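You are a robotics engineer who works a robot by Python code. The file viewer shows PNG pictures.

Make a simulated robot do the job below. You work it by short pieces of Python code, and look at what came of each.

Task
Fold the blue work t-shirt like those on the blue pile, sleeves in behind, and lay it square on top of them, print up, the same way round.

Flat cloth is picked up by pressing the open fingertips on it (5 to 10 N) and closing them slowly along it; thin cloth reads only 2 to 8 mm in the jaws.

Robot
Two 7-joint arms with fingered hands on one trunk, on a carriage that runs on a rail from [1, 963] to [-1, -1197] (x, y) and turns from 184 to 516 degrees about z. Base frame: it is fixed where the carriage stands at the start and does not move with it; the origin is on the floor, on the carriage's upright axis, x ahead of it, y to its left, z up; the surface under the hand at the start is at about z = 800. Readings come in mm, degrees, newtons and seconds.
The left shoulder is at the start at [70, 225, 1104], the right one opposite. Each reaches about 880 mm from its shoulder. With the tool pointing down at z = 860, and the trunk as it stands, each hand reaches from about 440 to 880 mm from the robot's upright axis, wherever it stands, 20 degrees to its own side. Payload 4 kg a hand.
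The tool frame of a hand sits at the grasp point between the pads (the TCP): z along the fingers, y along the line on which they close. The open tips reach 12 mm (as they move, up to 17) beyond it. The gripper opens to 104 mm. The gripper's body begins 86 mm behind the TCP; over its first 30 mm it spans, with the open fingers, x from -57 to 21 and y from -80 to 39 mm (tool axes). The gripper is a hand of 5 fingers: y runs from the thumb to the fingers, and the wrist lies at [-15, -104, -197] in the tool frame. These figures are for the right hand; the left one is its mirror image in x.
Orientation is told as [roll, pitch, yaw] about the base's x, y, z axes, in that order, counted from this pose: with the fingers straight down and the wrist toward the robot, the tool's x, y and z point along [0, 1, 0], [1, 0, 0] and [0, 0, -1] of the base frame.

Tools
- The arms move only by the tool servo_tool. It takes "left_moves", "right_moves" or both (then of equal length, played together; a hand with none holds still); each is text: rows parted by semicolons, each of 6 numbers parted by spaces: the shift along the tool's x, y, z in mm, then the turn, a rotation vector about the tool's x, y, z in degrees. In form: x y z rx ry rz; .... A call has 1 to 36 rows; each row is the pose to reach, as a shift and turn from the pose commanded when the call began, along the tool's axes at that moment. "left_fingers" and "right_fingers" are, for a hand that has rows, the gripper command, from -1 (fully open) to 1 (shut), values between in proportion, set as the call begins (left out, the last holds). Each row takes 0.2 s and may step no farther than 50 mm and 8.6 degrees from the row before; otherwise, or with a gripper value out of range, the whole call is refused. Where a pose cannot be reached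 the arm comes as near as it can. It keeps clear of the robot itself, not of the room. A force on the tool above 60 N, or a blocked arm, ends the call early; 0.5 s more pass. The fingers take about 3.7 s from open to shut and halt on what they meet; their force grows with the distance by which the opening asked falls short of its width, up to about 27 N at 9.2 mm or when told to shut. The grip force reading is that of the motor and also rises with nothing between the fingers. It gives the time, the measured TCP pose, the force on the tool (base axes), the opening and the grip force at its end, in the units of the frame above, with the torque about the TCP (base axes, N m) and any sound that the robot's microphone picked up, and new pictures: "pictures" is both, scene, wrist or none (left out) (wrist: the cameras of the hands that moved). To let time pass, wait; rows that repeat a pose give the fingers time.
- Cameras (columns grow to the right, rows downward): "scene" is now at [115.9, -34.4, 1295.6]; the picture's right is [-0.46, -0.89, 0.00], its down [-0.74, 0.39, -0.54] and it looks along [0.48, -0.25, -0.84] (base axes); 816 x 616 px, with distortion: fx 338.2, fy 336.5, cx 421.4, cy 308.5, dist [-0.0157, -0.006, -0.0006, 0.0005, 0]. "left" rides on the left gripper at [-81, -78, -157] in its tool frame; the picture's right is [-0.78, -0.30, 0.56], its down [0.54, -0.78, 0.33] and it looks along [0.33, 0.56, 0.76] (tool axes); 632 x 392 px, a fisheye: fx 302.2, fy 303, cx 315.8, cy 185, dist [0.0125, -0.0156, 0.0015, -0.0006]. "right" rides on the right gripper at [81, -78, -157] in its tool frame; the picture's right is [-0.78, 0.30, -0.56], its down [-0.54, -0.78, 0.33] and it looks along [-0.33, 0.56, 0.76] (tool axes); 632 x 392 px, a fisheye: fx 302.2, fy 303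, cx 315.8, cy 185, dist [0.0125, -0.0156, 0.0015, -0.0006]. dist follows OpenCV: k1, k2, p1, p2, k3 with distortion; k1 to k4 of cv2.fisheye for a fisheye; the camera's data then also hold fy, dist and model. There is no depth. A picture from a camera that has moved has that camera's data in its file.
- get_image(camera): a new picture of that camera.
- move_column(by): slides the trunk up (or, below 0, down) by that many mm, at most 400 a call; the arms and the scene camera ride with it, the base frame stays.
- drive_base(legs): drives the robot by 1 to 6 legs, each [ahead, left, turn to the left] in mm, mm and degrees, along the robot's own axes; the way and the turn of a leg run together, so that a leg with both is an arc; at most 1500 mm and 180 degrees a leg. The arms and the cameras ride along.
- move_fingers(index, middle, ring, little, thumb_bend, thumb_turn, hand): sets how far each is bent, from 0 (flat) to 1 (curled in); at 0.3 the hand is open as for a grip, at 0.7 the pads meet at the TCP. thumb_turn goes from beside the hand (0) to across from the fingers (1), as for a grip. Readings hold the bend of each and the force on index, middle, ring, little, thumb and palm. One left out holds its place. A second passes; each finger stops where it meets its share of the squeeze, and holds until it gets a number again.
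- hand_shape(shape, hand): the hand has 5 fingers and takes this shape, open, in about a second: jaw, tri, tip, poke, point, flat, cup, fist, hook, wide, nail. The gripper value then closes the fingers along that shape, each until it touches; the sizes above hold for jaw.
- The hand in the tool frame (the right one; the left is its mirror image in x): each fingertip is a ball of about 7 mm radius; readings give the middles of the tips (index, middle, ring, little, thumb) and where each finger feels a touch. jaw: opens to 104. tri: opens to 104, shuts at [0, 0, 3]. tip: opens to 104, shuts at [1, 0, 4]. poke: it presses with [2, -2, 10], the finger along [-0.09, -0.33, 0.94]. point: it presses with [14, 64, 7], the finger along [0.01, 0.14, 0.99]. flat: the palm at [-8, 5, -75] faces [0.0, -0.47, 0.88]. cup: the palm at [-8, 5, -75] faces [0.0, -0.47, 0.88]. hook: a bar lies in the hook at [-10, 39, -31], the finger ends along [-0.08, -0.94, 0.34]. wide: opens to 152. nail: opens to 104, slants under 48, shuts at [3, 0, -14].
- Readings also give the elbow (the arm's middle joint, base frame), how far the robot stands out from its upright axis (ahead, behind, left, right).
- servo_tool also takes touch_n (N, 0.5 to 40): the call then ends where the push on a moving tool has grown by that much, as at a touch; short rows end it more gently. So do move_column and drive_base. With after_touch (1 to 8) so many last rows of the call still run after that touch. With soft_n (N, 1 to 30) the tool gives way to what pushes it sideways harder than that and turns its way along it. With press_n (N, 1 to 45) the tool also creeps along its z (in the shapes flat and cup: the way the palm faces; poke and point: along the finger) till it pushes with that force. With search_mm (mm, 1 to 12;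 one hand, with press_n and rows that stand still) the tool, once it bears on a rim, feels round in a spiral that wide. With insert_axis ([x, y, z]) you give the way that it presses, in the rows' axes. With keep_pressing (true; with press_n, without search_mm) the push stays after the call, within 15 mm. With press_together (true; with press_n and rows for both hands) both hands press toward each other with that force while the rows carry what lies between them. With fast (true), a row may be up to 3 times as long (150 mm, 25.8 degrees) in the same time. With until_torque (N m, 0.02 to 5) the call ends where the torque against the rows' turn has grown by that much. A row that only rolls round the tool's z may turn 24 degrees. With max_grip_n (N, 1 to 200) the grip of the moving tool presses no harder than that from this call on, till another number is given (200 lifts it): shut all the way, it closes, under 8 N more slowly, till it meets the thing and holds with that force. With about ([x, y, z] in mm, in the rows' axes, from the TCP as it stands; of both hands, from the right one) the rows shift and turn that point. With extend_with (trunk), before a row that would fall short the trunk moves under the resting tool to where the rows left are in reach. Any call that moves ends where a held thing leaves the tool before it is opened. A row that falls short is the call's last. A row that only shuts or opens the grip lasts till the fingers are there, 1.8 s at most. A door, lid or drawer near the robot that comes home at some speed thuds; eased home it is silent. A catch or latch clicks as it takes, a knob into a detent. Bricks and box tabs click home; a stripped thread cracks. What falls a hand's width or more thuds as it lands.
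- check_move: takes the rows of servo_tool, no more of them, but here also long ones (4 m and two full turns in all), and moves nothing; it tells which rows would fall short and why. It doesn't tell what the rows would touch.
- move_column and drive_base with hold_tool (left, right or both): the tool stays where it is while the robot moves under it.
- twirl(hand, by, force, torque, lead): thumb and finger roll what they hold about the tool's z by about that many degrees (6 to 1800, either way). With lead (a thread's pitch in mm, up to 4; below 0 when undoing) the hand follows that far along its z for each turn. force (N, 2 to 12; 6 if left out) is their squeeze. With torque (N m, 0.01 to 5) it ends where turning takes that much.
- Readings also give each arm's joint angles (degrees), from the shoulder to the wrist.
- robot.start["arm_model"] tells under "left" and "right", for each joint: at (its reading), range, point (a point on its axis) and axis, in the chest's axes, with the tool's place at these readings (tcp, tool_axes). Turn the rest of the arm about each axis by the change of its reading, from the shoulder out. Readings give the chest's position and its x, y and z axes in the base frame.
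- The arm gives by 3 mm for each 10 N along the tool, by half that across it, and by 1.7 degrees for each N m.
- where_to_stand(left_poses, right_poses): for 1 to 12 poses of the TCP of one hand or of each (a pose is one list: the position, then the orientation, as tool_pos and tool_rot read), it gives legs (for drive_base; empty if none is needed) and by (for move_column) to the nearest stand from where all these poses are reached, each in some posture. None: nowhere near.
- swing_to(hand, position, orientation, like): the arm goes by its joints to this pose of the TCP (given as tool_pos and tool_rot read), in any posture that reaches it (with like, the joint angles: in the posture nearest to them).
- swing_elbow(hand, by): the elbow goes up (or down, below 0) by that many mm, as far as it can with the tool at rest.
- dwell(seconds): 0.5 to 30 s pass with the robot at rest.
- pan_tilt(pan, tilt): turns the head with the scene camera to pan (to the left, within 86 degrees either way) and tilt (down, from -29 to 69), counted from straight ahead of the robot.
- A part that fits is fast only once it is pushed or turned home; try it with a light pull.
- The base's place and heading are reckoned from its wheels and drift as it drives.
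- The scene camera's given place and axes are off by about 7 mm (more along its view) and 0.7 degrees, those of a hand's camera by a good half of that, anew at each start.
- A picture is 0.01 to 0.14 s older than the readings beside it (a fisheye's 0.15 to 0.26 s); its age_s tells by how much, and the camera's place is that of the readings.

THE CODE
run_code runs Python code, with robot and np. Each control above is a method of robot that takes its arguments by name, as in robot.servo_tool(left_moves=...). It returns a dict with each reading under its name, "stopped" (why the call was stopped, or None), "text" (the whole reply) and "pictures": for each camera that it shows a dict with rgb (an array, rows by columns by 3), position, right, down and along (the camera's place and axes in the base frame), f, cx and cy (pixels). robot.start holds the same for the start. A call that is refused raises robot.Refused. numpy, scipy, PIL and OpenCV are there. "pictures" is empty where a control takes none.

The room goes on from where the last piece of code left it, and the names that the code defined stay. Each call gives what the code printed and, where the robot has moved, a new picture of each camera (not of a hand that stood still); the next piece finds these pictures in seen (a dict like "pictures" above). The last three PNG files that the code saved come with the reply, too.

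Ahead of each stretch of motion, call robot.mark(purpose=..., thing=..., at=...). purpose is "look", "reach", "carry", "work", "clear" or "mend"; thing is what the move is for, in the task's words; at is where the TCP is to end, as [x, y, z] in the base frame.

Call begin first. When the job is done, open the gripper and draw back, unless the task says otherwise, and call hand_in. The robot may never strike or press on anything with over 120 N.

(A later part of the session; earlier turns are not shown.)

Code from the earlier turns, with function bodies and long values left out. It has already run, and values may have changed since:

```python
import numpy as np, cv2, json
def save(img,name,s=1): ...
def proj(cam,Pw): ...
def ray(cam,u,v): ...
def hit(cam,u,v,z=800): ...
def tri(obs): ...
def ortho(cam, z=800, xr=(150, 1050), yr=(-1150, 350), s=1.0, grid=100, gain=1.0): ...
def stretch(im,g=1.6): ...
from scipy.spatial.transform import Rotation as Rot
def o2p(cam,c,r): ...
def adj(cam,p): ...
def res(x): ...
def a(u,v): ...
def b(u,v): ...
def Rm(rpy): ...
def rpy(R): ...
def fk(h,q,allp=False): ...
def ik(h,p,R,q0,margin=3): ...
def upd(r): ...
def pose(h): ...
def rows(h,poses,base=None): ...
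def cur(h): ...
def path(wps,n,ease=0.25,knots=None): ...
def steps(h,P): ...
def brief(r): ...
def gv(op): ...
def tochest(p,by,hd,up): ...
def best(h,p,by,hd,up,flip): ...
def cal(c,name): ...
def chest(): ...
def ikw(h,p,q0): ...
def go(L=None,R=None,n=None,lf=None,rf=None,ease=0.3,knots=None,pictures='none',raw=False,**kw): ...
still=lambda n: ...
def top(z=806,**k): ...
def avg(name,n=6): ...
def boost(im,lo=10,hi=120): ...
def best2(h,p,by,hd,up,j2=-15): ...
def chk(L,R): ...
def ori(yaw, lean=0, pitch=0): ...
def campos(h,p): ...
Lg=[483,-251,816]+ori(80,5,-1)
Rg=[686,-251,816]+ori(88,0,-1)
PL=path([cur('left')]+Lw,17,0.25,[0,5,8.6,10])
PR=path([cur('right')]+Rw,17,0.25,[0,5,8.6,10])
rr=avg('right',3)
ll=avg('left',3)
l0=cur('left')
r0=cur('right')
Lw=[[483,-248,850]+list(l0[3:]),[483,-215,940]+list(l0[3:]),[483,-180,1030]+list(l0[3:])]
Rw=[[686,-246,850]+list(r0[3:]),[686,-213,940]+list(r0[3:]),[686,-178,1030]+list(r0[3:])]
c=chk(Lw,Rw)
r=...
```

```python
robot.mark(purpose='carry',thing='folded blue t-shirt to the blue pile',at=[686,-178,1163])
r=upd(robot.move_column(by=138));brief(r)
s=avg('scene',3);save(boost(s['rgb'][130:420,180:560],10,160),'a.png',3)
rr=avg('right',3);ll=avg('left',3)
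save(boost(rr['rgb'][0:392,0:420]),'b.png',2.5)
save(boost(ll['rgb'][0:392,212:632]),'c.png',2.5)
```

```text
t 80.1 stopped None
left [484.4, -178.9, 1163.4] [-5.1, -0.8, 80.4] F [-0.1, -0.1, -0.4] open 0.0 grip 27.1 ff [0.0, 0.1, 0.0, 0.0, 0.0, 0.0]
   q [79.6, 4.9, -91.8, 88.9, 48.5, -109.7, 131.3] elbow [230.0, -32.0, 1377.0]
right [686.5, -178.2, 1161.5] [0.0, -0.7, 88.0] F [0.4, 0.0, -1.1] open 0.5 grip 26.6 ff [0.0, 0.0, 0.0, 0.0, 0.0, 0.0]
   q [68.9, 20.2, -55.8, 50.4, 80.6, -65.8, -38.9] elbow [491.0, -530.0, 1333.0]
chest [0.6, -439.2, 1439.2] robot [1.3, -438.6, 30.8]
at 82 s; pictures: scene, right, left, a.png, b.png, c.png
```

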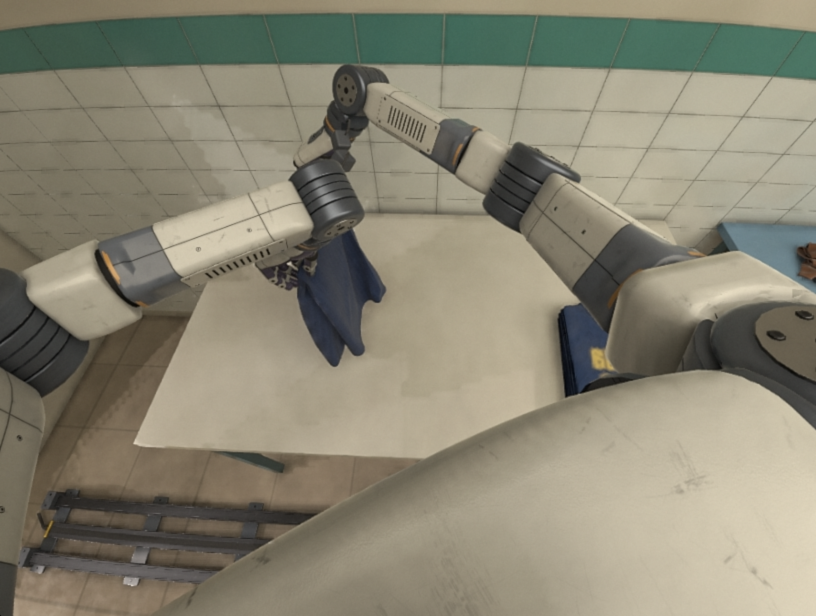

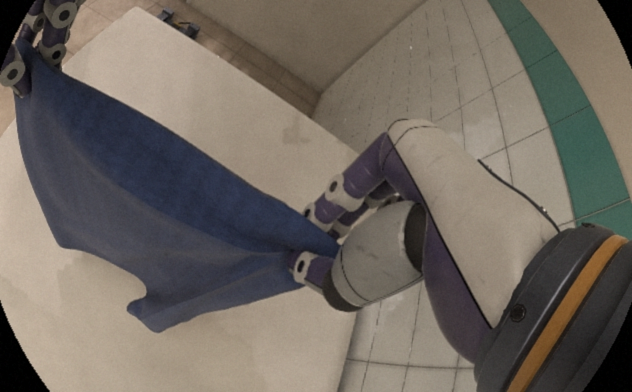

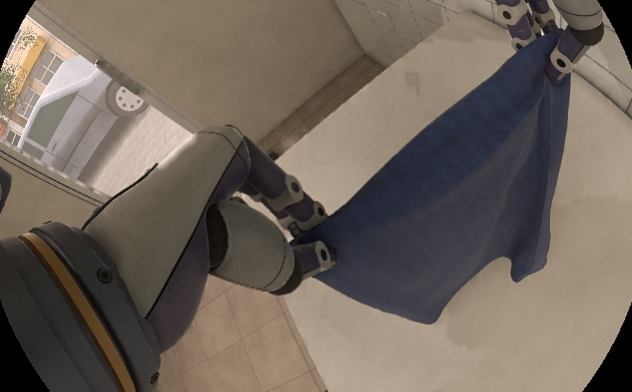

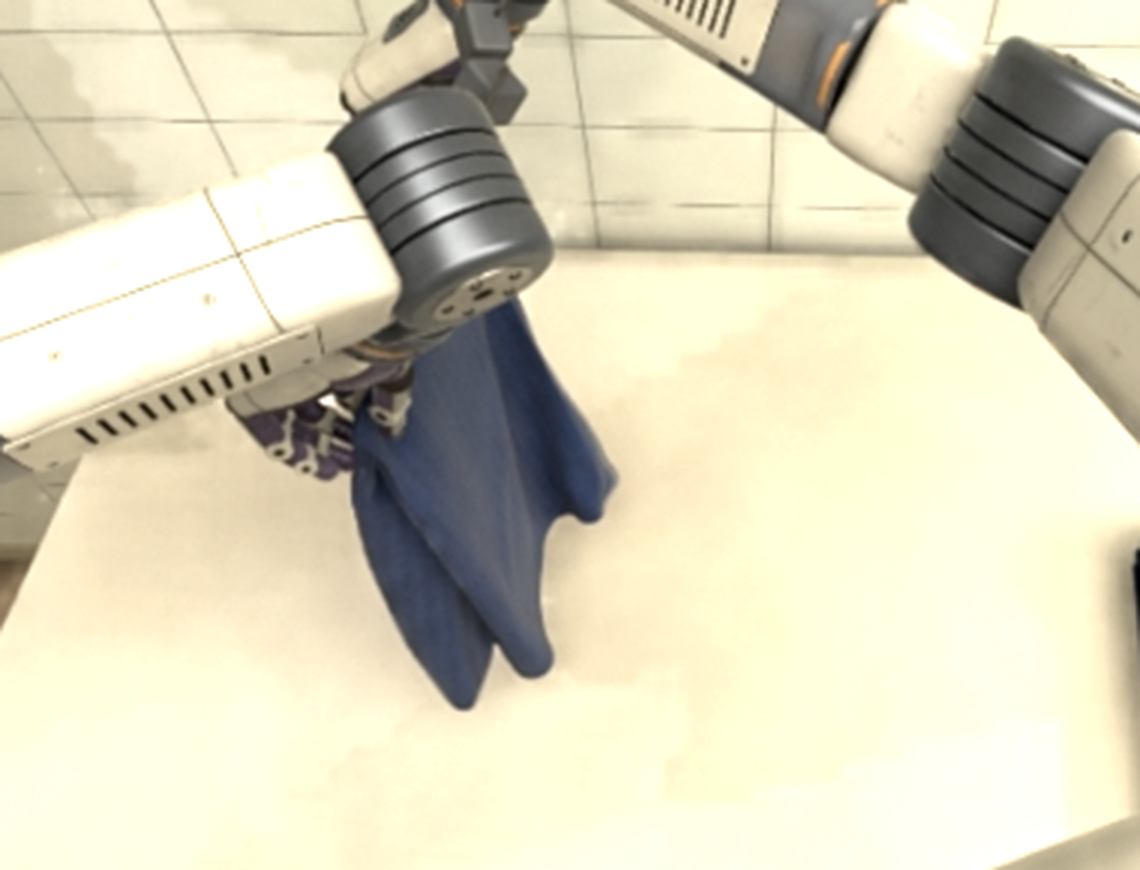

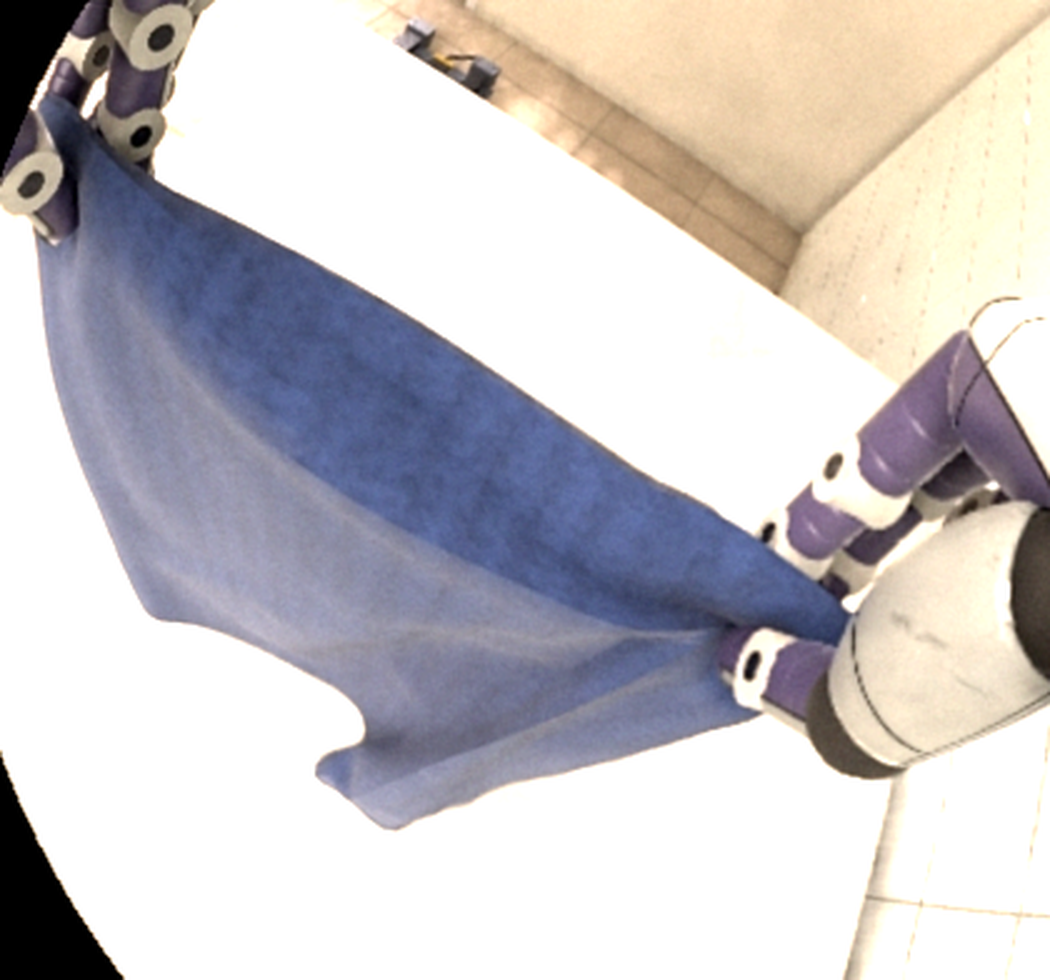

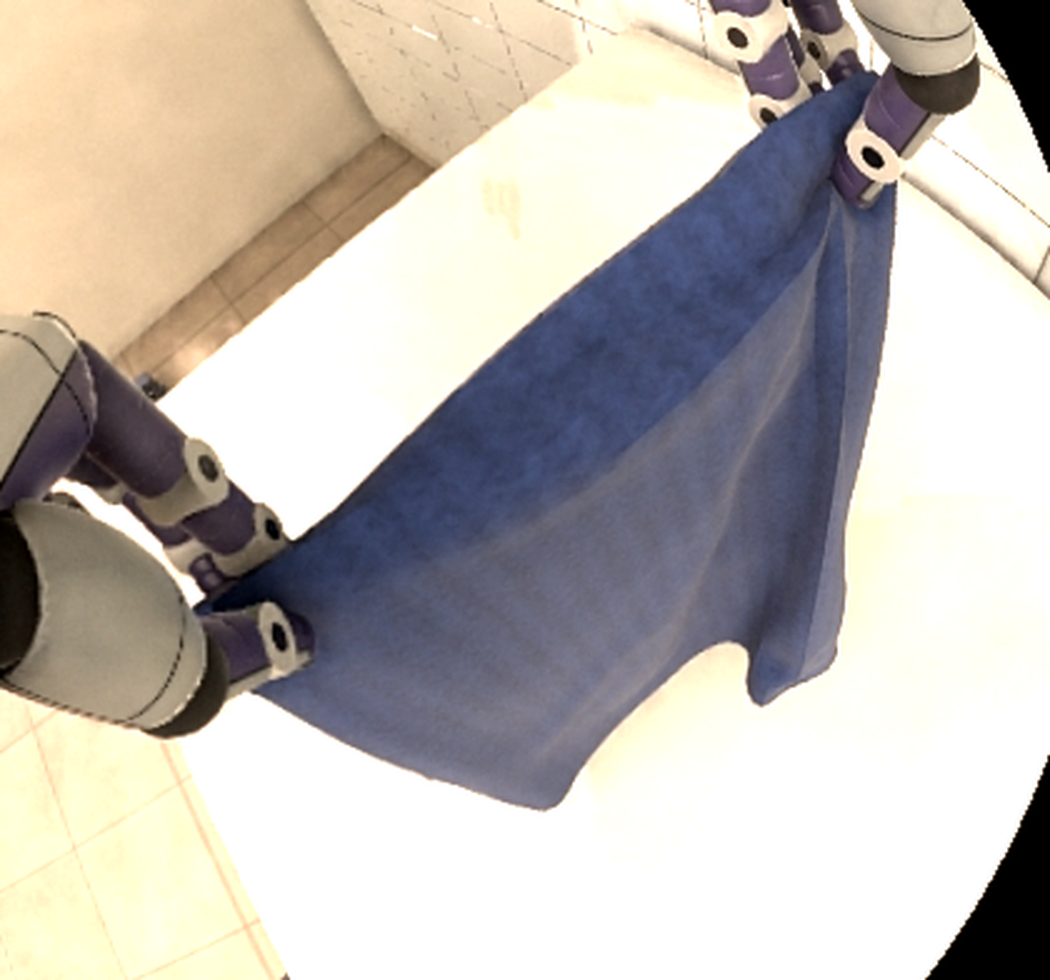

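```python
HW=101.5
def pair(cx,cy,z,psi,pitch=-1,hw=None,dl=-9.6,dr=-2):
    hw=HW if hw is None else hw
    n=np.array([-np.sin(np.radians(psi)),np.cos(np.radians(psi))])
    Rp=Rot.from_euler('z',psi,degrees=True).as_matrix()@Rot.from_euler('y',pitch+1,degrees=True).as_matrix()@Rot.from_euler('z',-psi,degrees=True).as_matrix()
    ol=list(rpy(Rp@Rm(ori(psi+dl,5,-1))));orr=list(rpy(Rp@Rm(ori(psi+dr,0,-1))))
    return [cx+hw*n[0],cy+hw*n[1],z]+ol,[cx-hw*n[0],cy-hw*n[1],z]+orr
def pairs(W,n,ease=0.3,knots=None):
    W=np.array(W,float);W6=np.c_[W,np.zeros((len(W),6-W.shape[1]))]
    P=path(W6,n,ease,knots)
    pp=[pair(*p[:5]) for p in P]
    return np.array([p[0] for p in pp]),np.array([p[1] for p in pp])
hd=30.8;ct=np.array([0.6,-439.2])+Rot.from_euler('z',hd,degrees=True).as_matrix()[:2,:2]@[640,-5]
print(ct)
PL,PR=pairs([[585.4,-178.5,1163,90,-1],[(585.4+ct[0])/2,(-178.5+ct[1])/2,1205,60,-1],[ct[0],ct[1],1228,hd-4,-1]],18)
print(steps('left',PL),steps('right',PR));c=chk(PL,PR);print(c)
if 'every row' in c[0]:
    robot.mark(purpose='carry',thing='folded blue t-shirt to the blue pile',at=[633,-990,1228])
    r=go(L=PL,R=PR,raw=True,pictures='both')
s=avg('scene',3);save(boost(s['rgb'][60:420,120:560],10,160),'a.png',2.5)
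```

```text
[ 552.89454836 -115.78736597]
(np.float64(14.4), np.float64(4.6)) (np.float64(9.0), np.float64(4.6))
['every row is in reach']
t 85.7 stopped None
left [506.8, -25.2, 1228.8] [-5.0, -1.2, 17.5] F [0.2, 0.0, -0.4] open 0.0 grip 26.5 ff [0.1, 0.0, 0.0, 0.0, 0.0, 0.1]
   q [88.6, 36.5, -91.3, 93.0, 62.6, -58.4, 53.1] elbow [98.0, 95.0, 1434.0]
right [598.2, -206.5, 1228.5] [-0.1, -1.2, 24.7] F [-0.1, -0.2, -0.8] open 0.3 grip 27.2 ff [0.1, 0.1, 0.1, 0.1, 0.0, 0.0]
   q [67.0, 27.2, -61.7, 96.5, 36.0, -91.1, 60.6] elbow [495.0, -571.0, 1329.0]
chest [0.3, -439.4, 1441.3] robot [1.3, -438.6, 30.8]
at 86 s; pictures: scene, right, left, a.png
```

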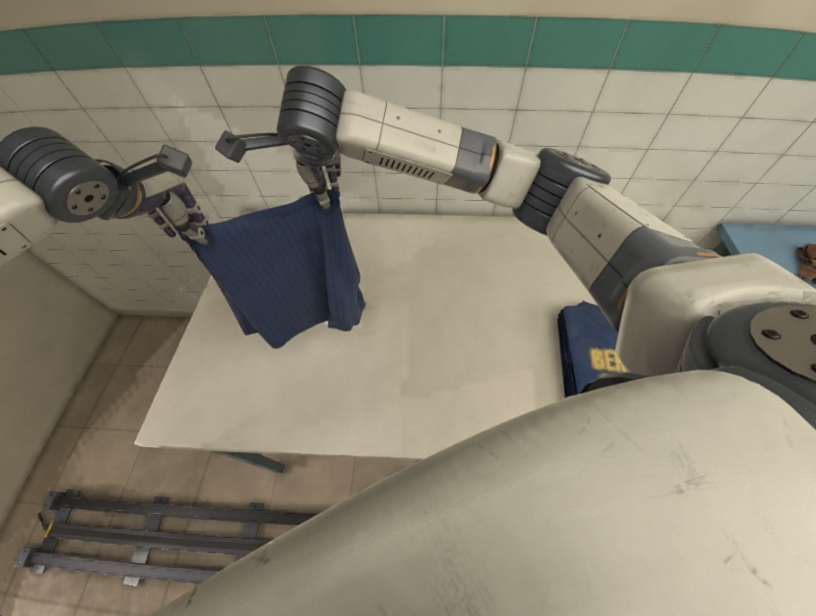

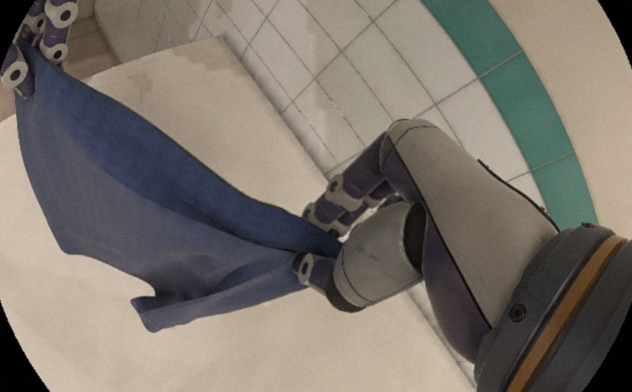

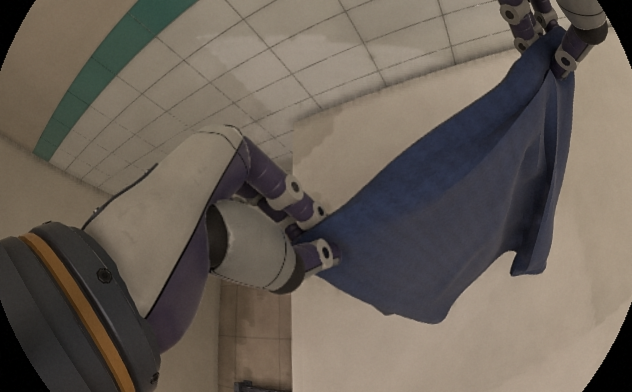

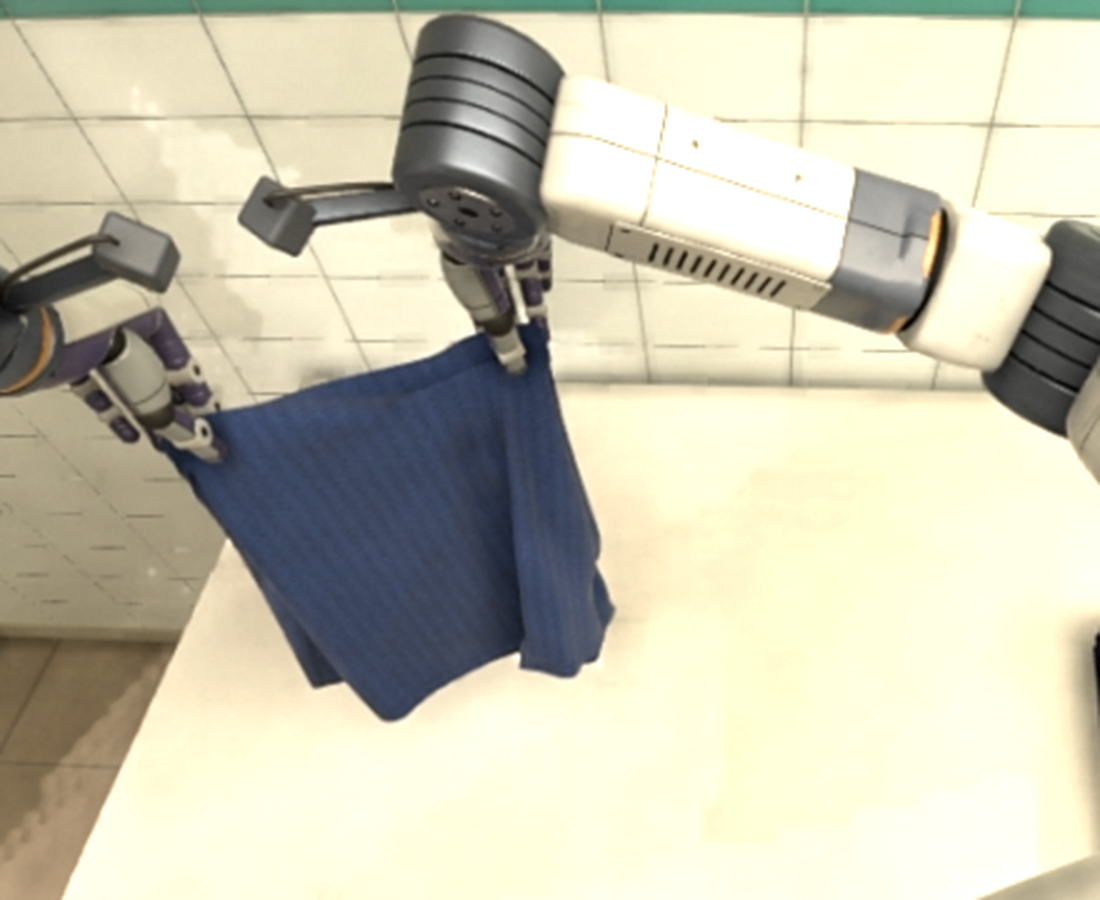

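```python
s=avg('scene',8);rr=avg('right',8);ll=avg('left',8)
save(boost(s['rgb'][180:360,190:380],10,100),'a.png',6)
save(boost(rr['rgb'][190:350,40:330],15,120),'b.png',4.5)
save(boost(ll['rgb'][30:340,360:600],15,110),'c.png',4)
```

```text
at 86 s; pictures: a.png, b.png, c.png
```

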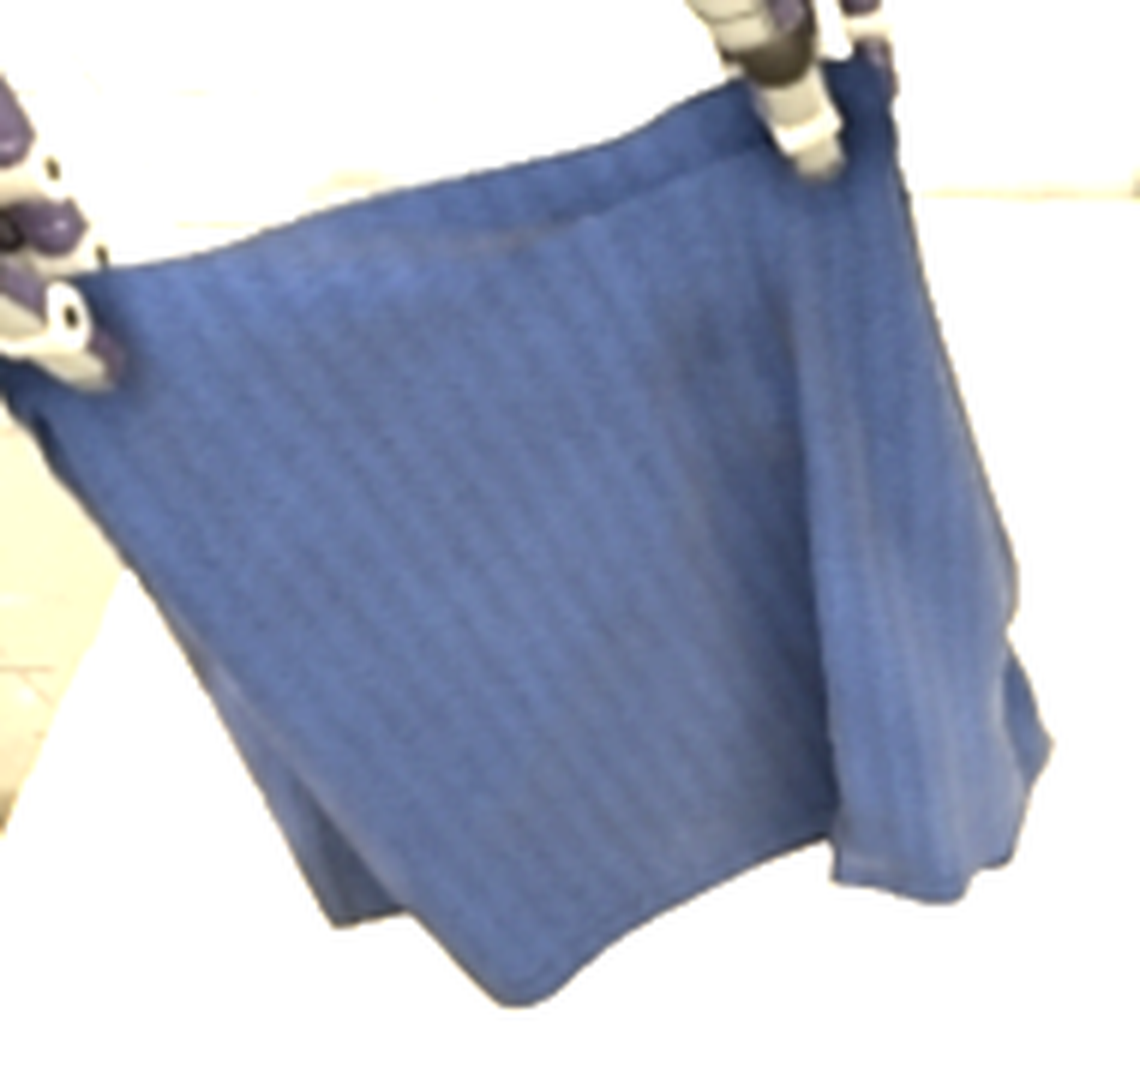

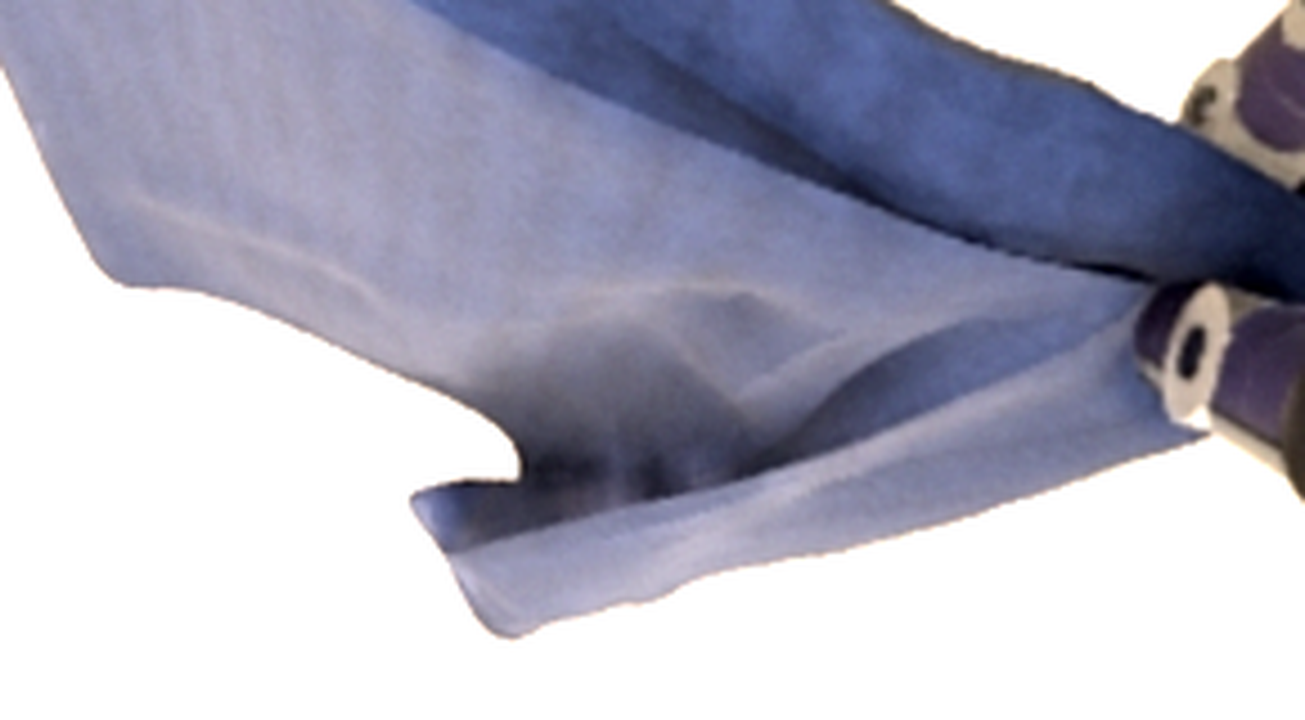

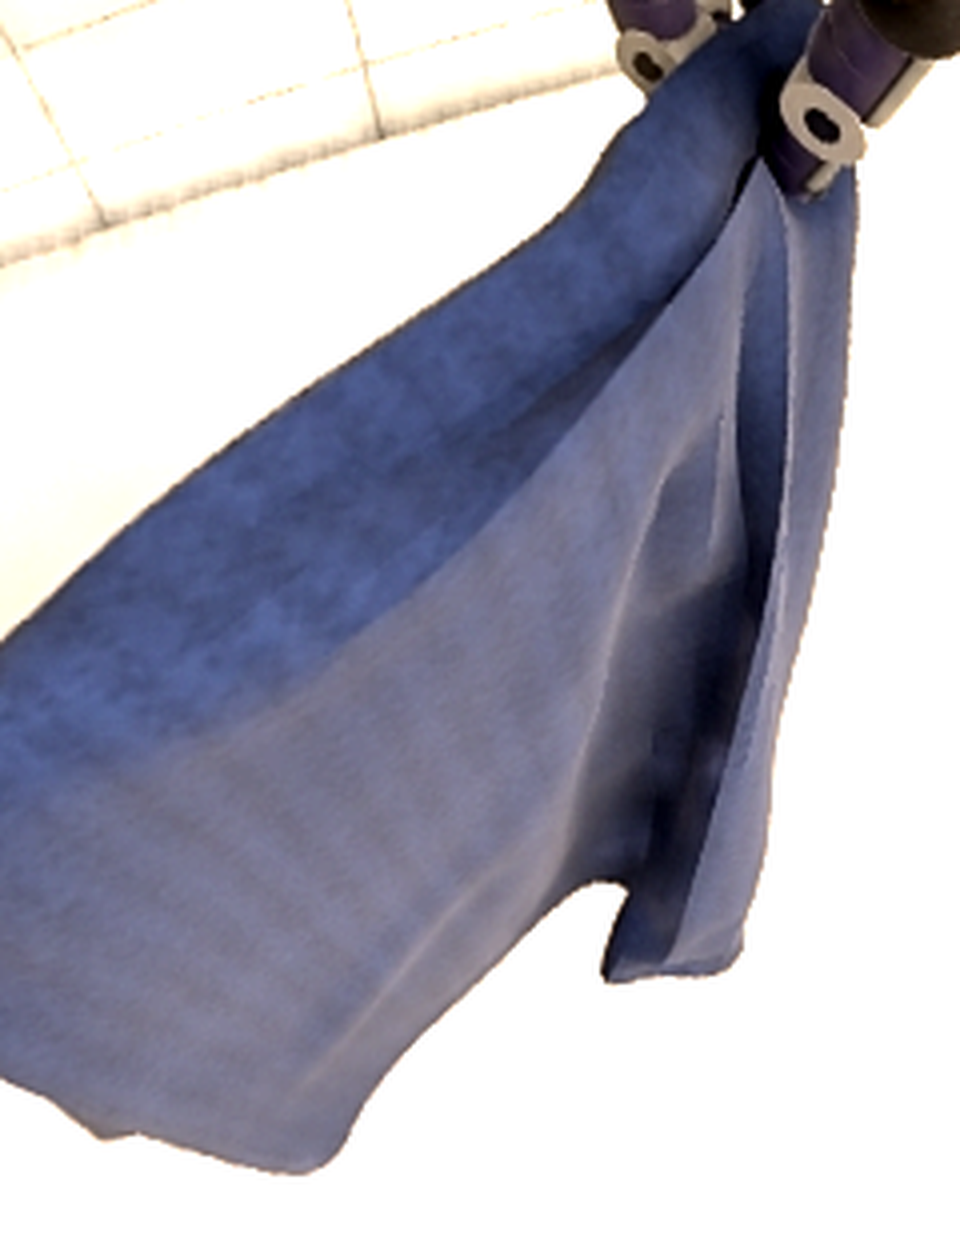

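```python
def A_(u,v): return (190+(u+.5)/6-.5,180+(v+.5)/6-.5)
def B_(u,v): return (40+(u+.5)/4.5-.5,190+(v+.5)/4.5-.5)
def C_(u,v): return (360+(u+.5)/4-.5,30+(v+.5)/4-.5)
def loc(p,cx,cy,psi): 
    R=Rot.from_euler('z',psi,degrees=True).as_matrix();return np.round(R.T@(np.array(p)-[cx,cy,0]),0)
cx,cy=(cur('left')[:2]+cur('right')[:2])/2
for n,o_ in {'left corner':[(s,*A_(520,1005)),(rr,*B_(120,283)),(ll,*C_(315,1172))],'curl tip':[(s,*A_(835,880)),(rr,*B_(412,497)),(ll,*C_(606,980))],'curl outer':[(s,*A_(950,902)),(rr,*B_(508,637)),(ll,*C_(730,972))],'shoulder L':[(s,*A_(337,925)),(ll,*C_(105,1138))]}.items():
    p,e=tri(o_);print(n,loc(p,cx,cy,26.8),e)
def localcam(c,cx,cy,psi):
    R=Rot.from_euler('z',psi,degrees=True).as_matrix();d=dict(c)
    d['position']=R.T@(c['position']-[cx,cy,0])
    for k in['right','down','along']: d[k]=R.T@c[k]
    return d
ims=[ortho(localcam(c,cx,cy,26.8),z=918,xr=(-150,150),yr=(-220,220),s=1.6,grid=50,gain=2) for c in (s,ll,rr)]
save(np.vstack(ims),'a.png')
```

```text
left corner [-66. 101. 922.] [array([ 2.8, -0.5]), array([-4.4, -3. ]), array([ 0.8, -0.9])]
curl tip [-76. -22. 946.] [array([0.1, 0. ]), array([-0.5, -0.2]), array([ 0.2, -0.3])]
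curl outer [-104.  -61.  944.] [array([ 0.8, -0.2]), array([-3.1, -0.6]), array([ 0.7, -2. ])]
shoulder L [-12. 160. 941.] [array([ 0.3, -0.1]), array([-0.4,  0.3])]
at 86 s; pictures: a.png
```

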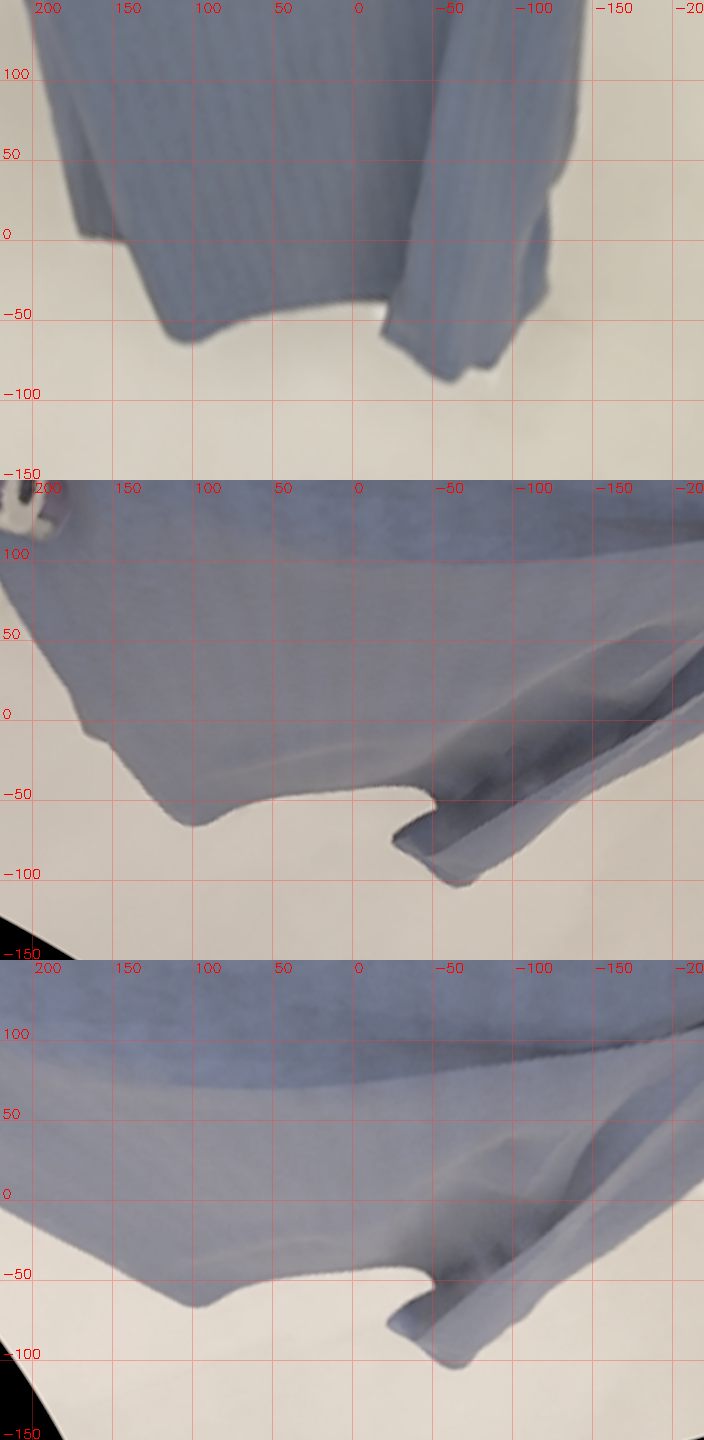

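```python
r=upd(robot.drive_base(legs=[[0,0,-30.8],[0,-446,0]]));brief(r)
r=upd(robot.pan_tilt(pan=0,tilt=60));brief(r)
s=avg('scene',6)
save(ortho(s,z=856,xr=(220,800),yr=(-1150,-620),s=1.8,grid=50,gain=1.7),'o1.png')
save(boost(s['rgb'][60:440,250:600],10,130),'a.png',3)
```

```text
t 91.1 stopped None
left [646.1, -796.1, 1228.6] [-5.0, -1.2, -13.6] F [-0.2, -0.2, -0.1] open 0.0 grip 26.8 ff [0.0, 0.1, 0.0, 0.0, 0.0, 0.0]
   q [88.6, 36.6, -91.3, 93.1, 62.6, -58.4, 53.1] elbow [358.0, -482.0, 1434.0]
right [631.5, -998.7, 1228.3] [-0.1, -1.1, -6.3] F [0.2, 0.0, -0.8] open 0.3 grip 27.4 ff [0.1, 0.0, 0.0, 0.1, 0.0, 0.0]
   q [67.0, 27.2, -61.7, 96.4, 36.1, -91.1, 60.6] elbow [355.0, -1258.0, 1329.0]
chest [-0.8, -889.9, 1441.3] robot [-1.3, -889.9, -0.6]
t 92.7 stopped None
left [646.0, -795.9, 1228.7] [-5.0, -1.2, -13.6] F [0.0, -0.3, -0.4] open 0.0 grip 27.0 ff [0.0, 0.0, 0.1, 0.1, 0.0, 0.1]
   q [88.6, 36.6, -91.3, 93.1, 62.6, -58.4, 53.1] elbow [358.0, -482.0, 1434.0]
right [631.4, -998.5, 1228.3] [-0.1, -1.1, -6.3] F [0.1, 0.1, -0.8] open 0.3 grip 27.0 ff [0.0, 0.0, 0.0, 0.1, 0.1, 0.0]
   q [67.0, 27.2, -61.7, 96.5, 36.1, -91.1, 60.6] elbow [355.0, -1258.0, 1329.0]
chest [-0.9, -889.8, 1441.3] robot [-1.3, -889.8, -0.6]
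at 93 s; pictures: scene, right, left, o1.png, a.png
```

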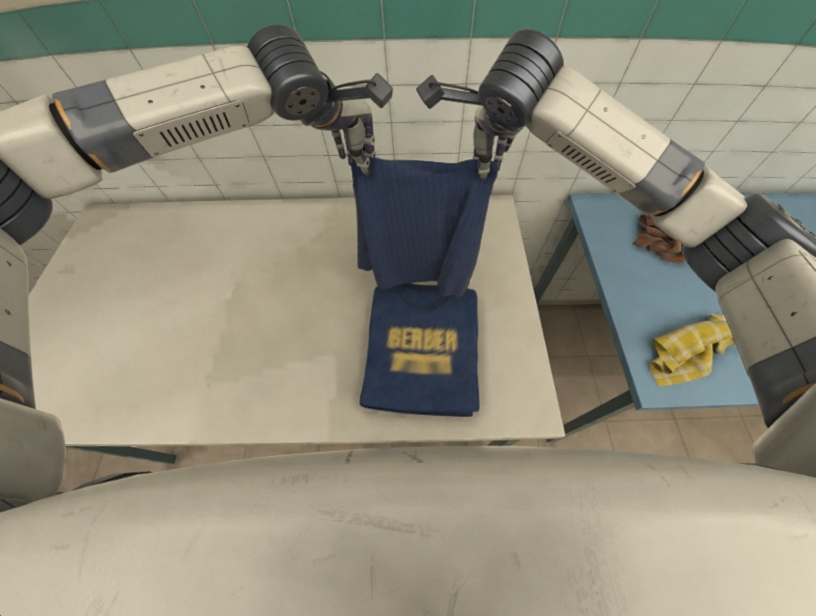

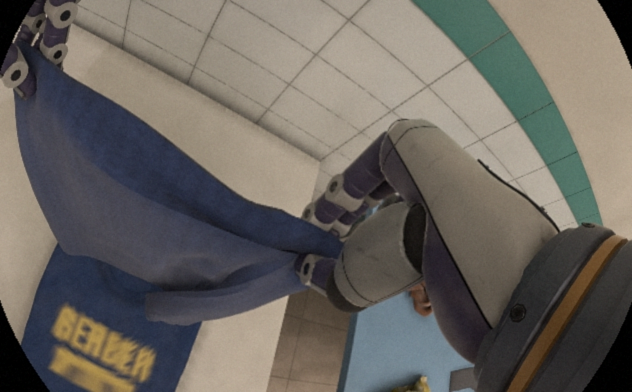

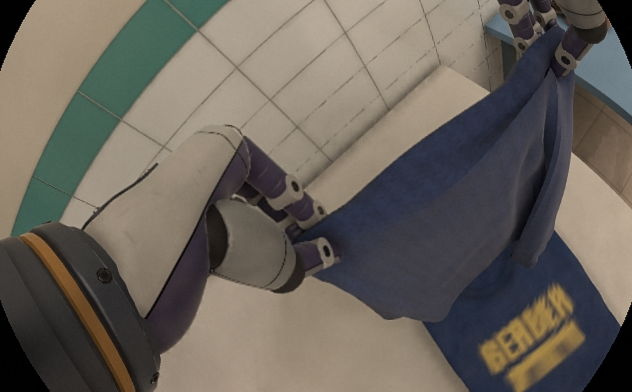

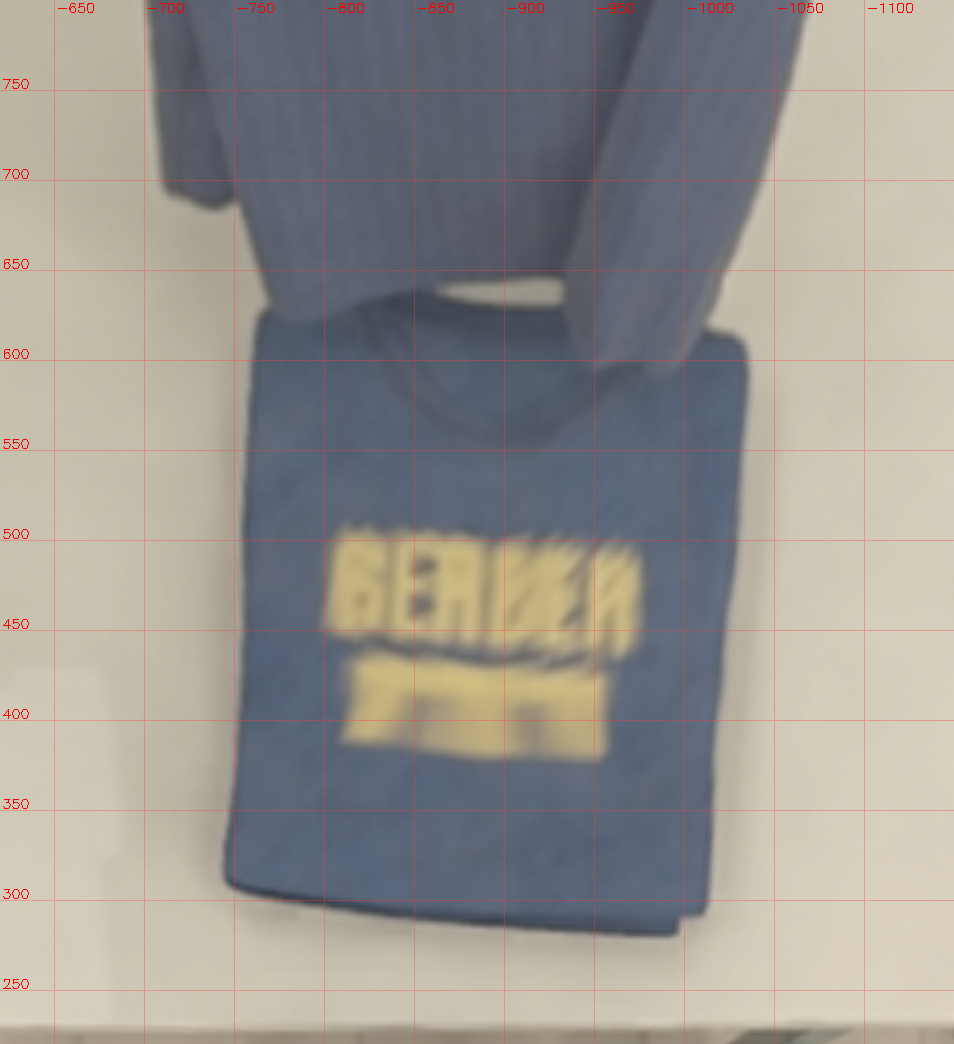

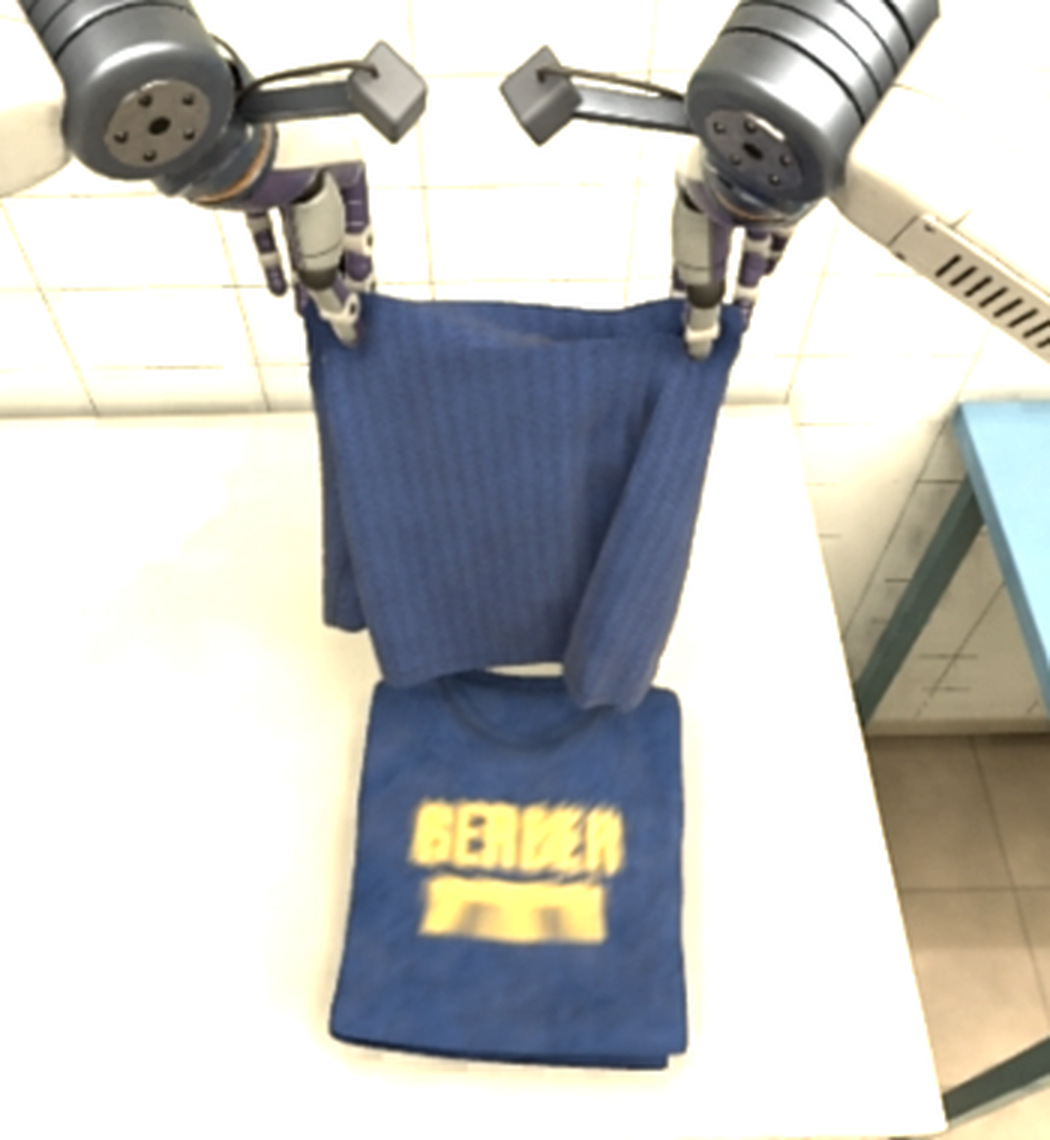

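```python
def yl(x): return -879-(x-297)*0.065
PSI=-3.7
c0=(cur('left')[:3]+cur('right')[:3])/2
W=[[c0[0],c0[1],c0[2],-4.1,-1]]+[[x,yl(x),z,PSI,p] for x,z,p in [(725,1210,-4),(762,1165,-6),(720,1135,-6),(630,1092,-6)]]
PL,PR=pairs(W,18,0.2)
W2=[[x,yl(x),z,PSI,p] for x,z,p in [(630,1092,-6),(540,1030,-8),(440,957,-12),(370,910,-16),(335,888,-18)]]
QL,QR=pairs(W2,8,0)
print(steps('left',PL),steps('right',PR));c=chk(np.vstack([PL,QL]),np.vstack([PR,QR]));print(c)
if 'every row' in c[0]:
    robot.mark(purpose='carry',thing='lay the folded blue t-shirt on the blue pile',at=[328,-983,888])
    r=go(L=PL,R=PR,raw=True,pictures='both')
    s=avg('scene',4);save(boost(s['rgb'][120:440,270:570],10,130),'a.png',3.3)
```

```text
(np.float64(23.5), np.float64(0.8)) (np.float64(23.5), np.float64(0.8))
['every row is in reach']
t 97.3 stopped None
left [636.3, -798.9, 1092.1] [-4.3, -5.9, -13.2] F [-0.3, -0.2, -0.1] open 0.0 grip 27.1 ff [0.0, 0.0, 0.1, 0.0, 0.0, 0.0]
   q [72.9, 35.9, -94.3, 92.2, 38.0, -47.7, 65.7] elbow [347.0, -485.0, 1356.0]
right [623.3, -1001.9, 1092.2] [0.1, -6.0, -5.6] F [0.3, 0.1, -0.9] open 0.3 grip 27.3 ff [0.0, 0.0, 0.0, 0.0, 0.1, 0.0]
   q [52.8, 29.1, -67.7, 95.3, 19.4, -75.7, 67.1] elbow [314.0, -1267.0, 1263.0]
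chest [-1.1, -889.8, 1441.6] robot [-1.3, -889.9, -0.6]
at 98 s; pictures: scene, right, left, a.png
```

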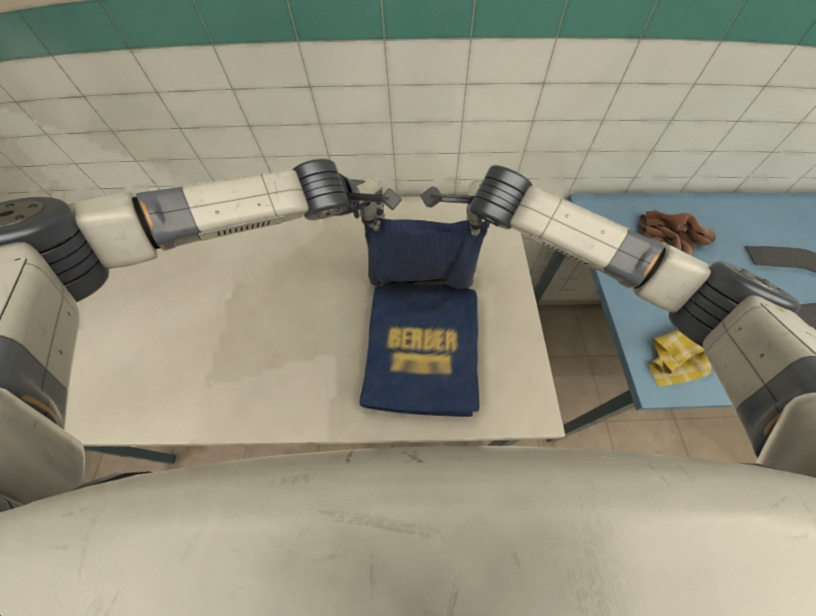

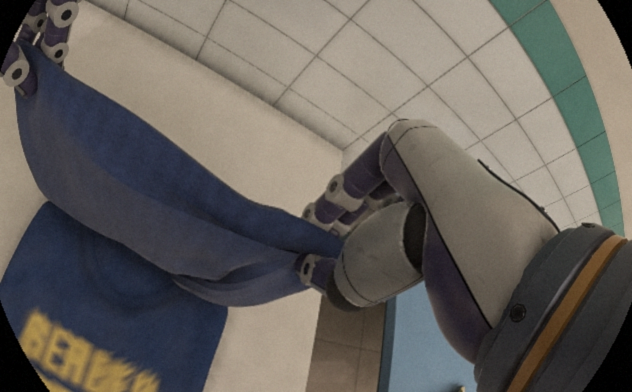

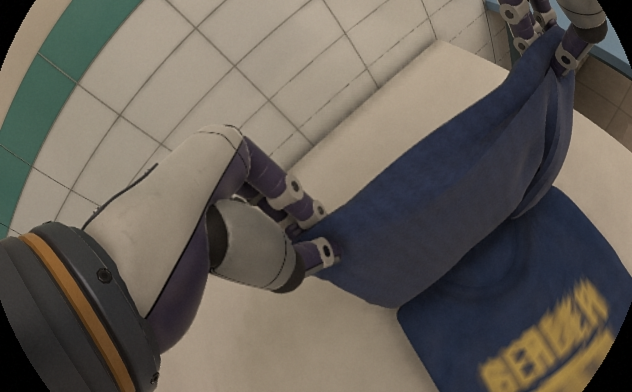

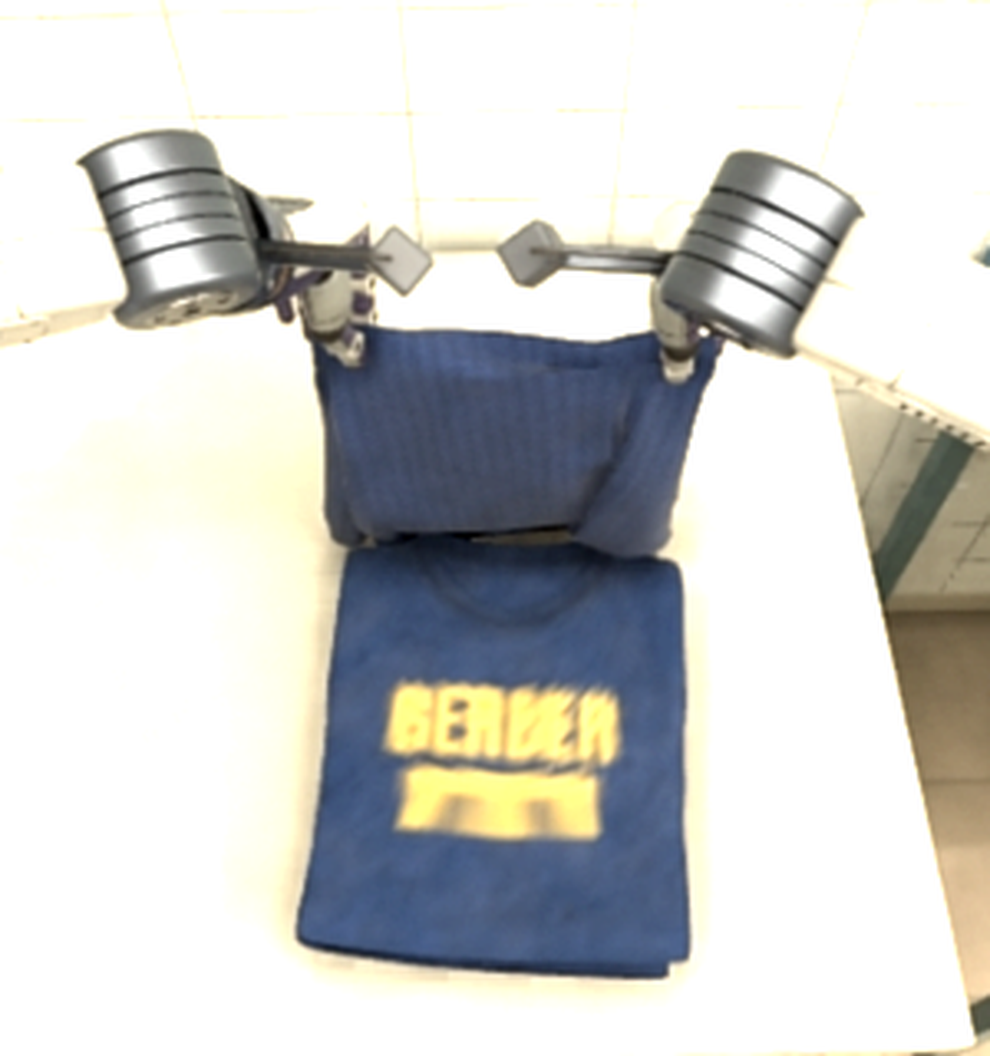

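```python
W2=[[x,yl(x),z,PSI,p] for x,z,p in [(630,1092,-6),(540,1028,-8),(450,962,-12),(410,935,-14)]]
PL,PR=pairs(W2,15,0.25)
r=go(L=PL,R=PR,raw=True,pictures='both')
s=avg('scene',4);save(boost(s['rgb'][200:440,300:540],10,150),'a.png',4)
save(ortho(s,z=875,xr=(220,800),yr=(-1150,-620),s=1.8,grid=50,gain=1.7),'o1.png')
```

```text
t 101.1 stopped None
left [416.8, -785.0, 935.0] [-2.5, -13.6, -13.5] F [0.2, 0.0, -0.1] open 0.0 grip 26.8 ff [0.0, 0.0, 0.1, 0.0, 0.0, 0.1]
   q [38.7, 44.6, -98.9, 111.9, -21.4, -58.3, 97.7] elbow [231.0, -442.0, 1240.0]
right [403.8, -987.2, 934.7] [0.6, -13.9, -5.7] F [0.7, 0.1, -0.1] open 0.3 grip 27.0 ff [0.1, 0.0, 0.0, 0.0, 0.0, 0.1]
   q [24.1, 34.6, -84.6, 110.7, -24.2, -78.9, 95.2] elbow [186.0, -1293.0, 1176.0]
chest [-0.9, -889.9, 1441.4] robot [-1.3, -889.8, -0.6]
at 101 s; pictures: scene, right, left, a.png, o1.png
```

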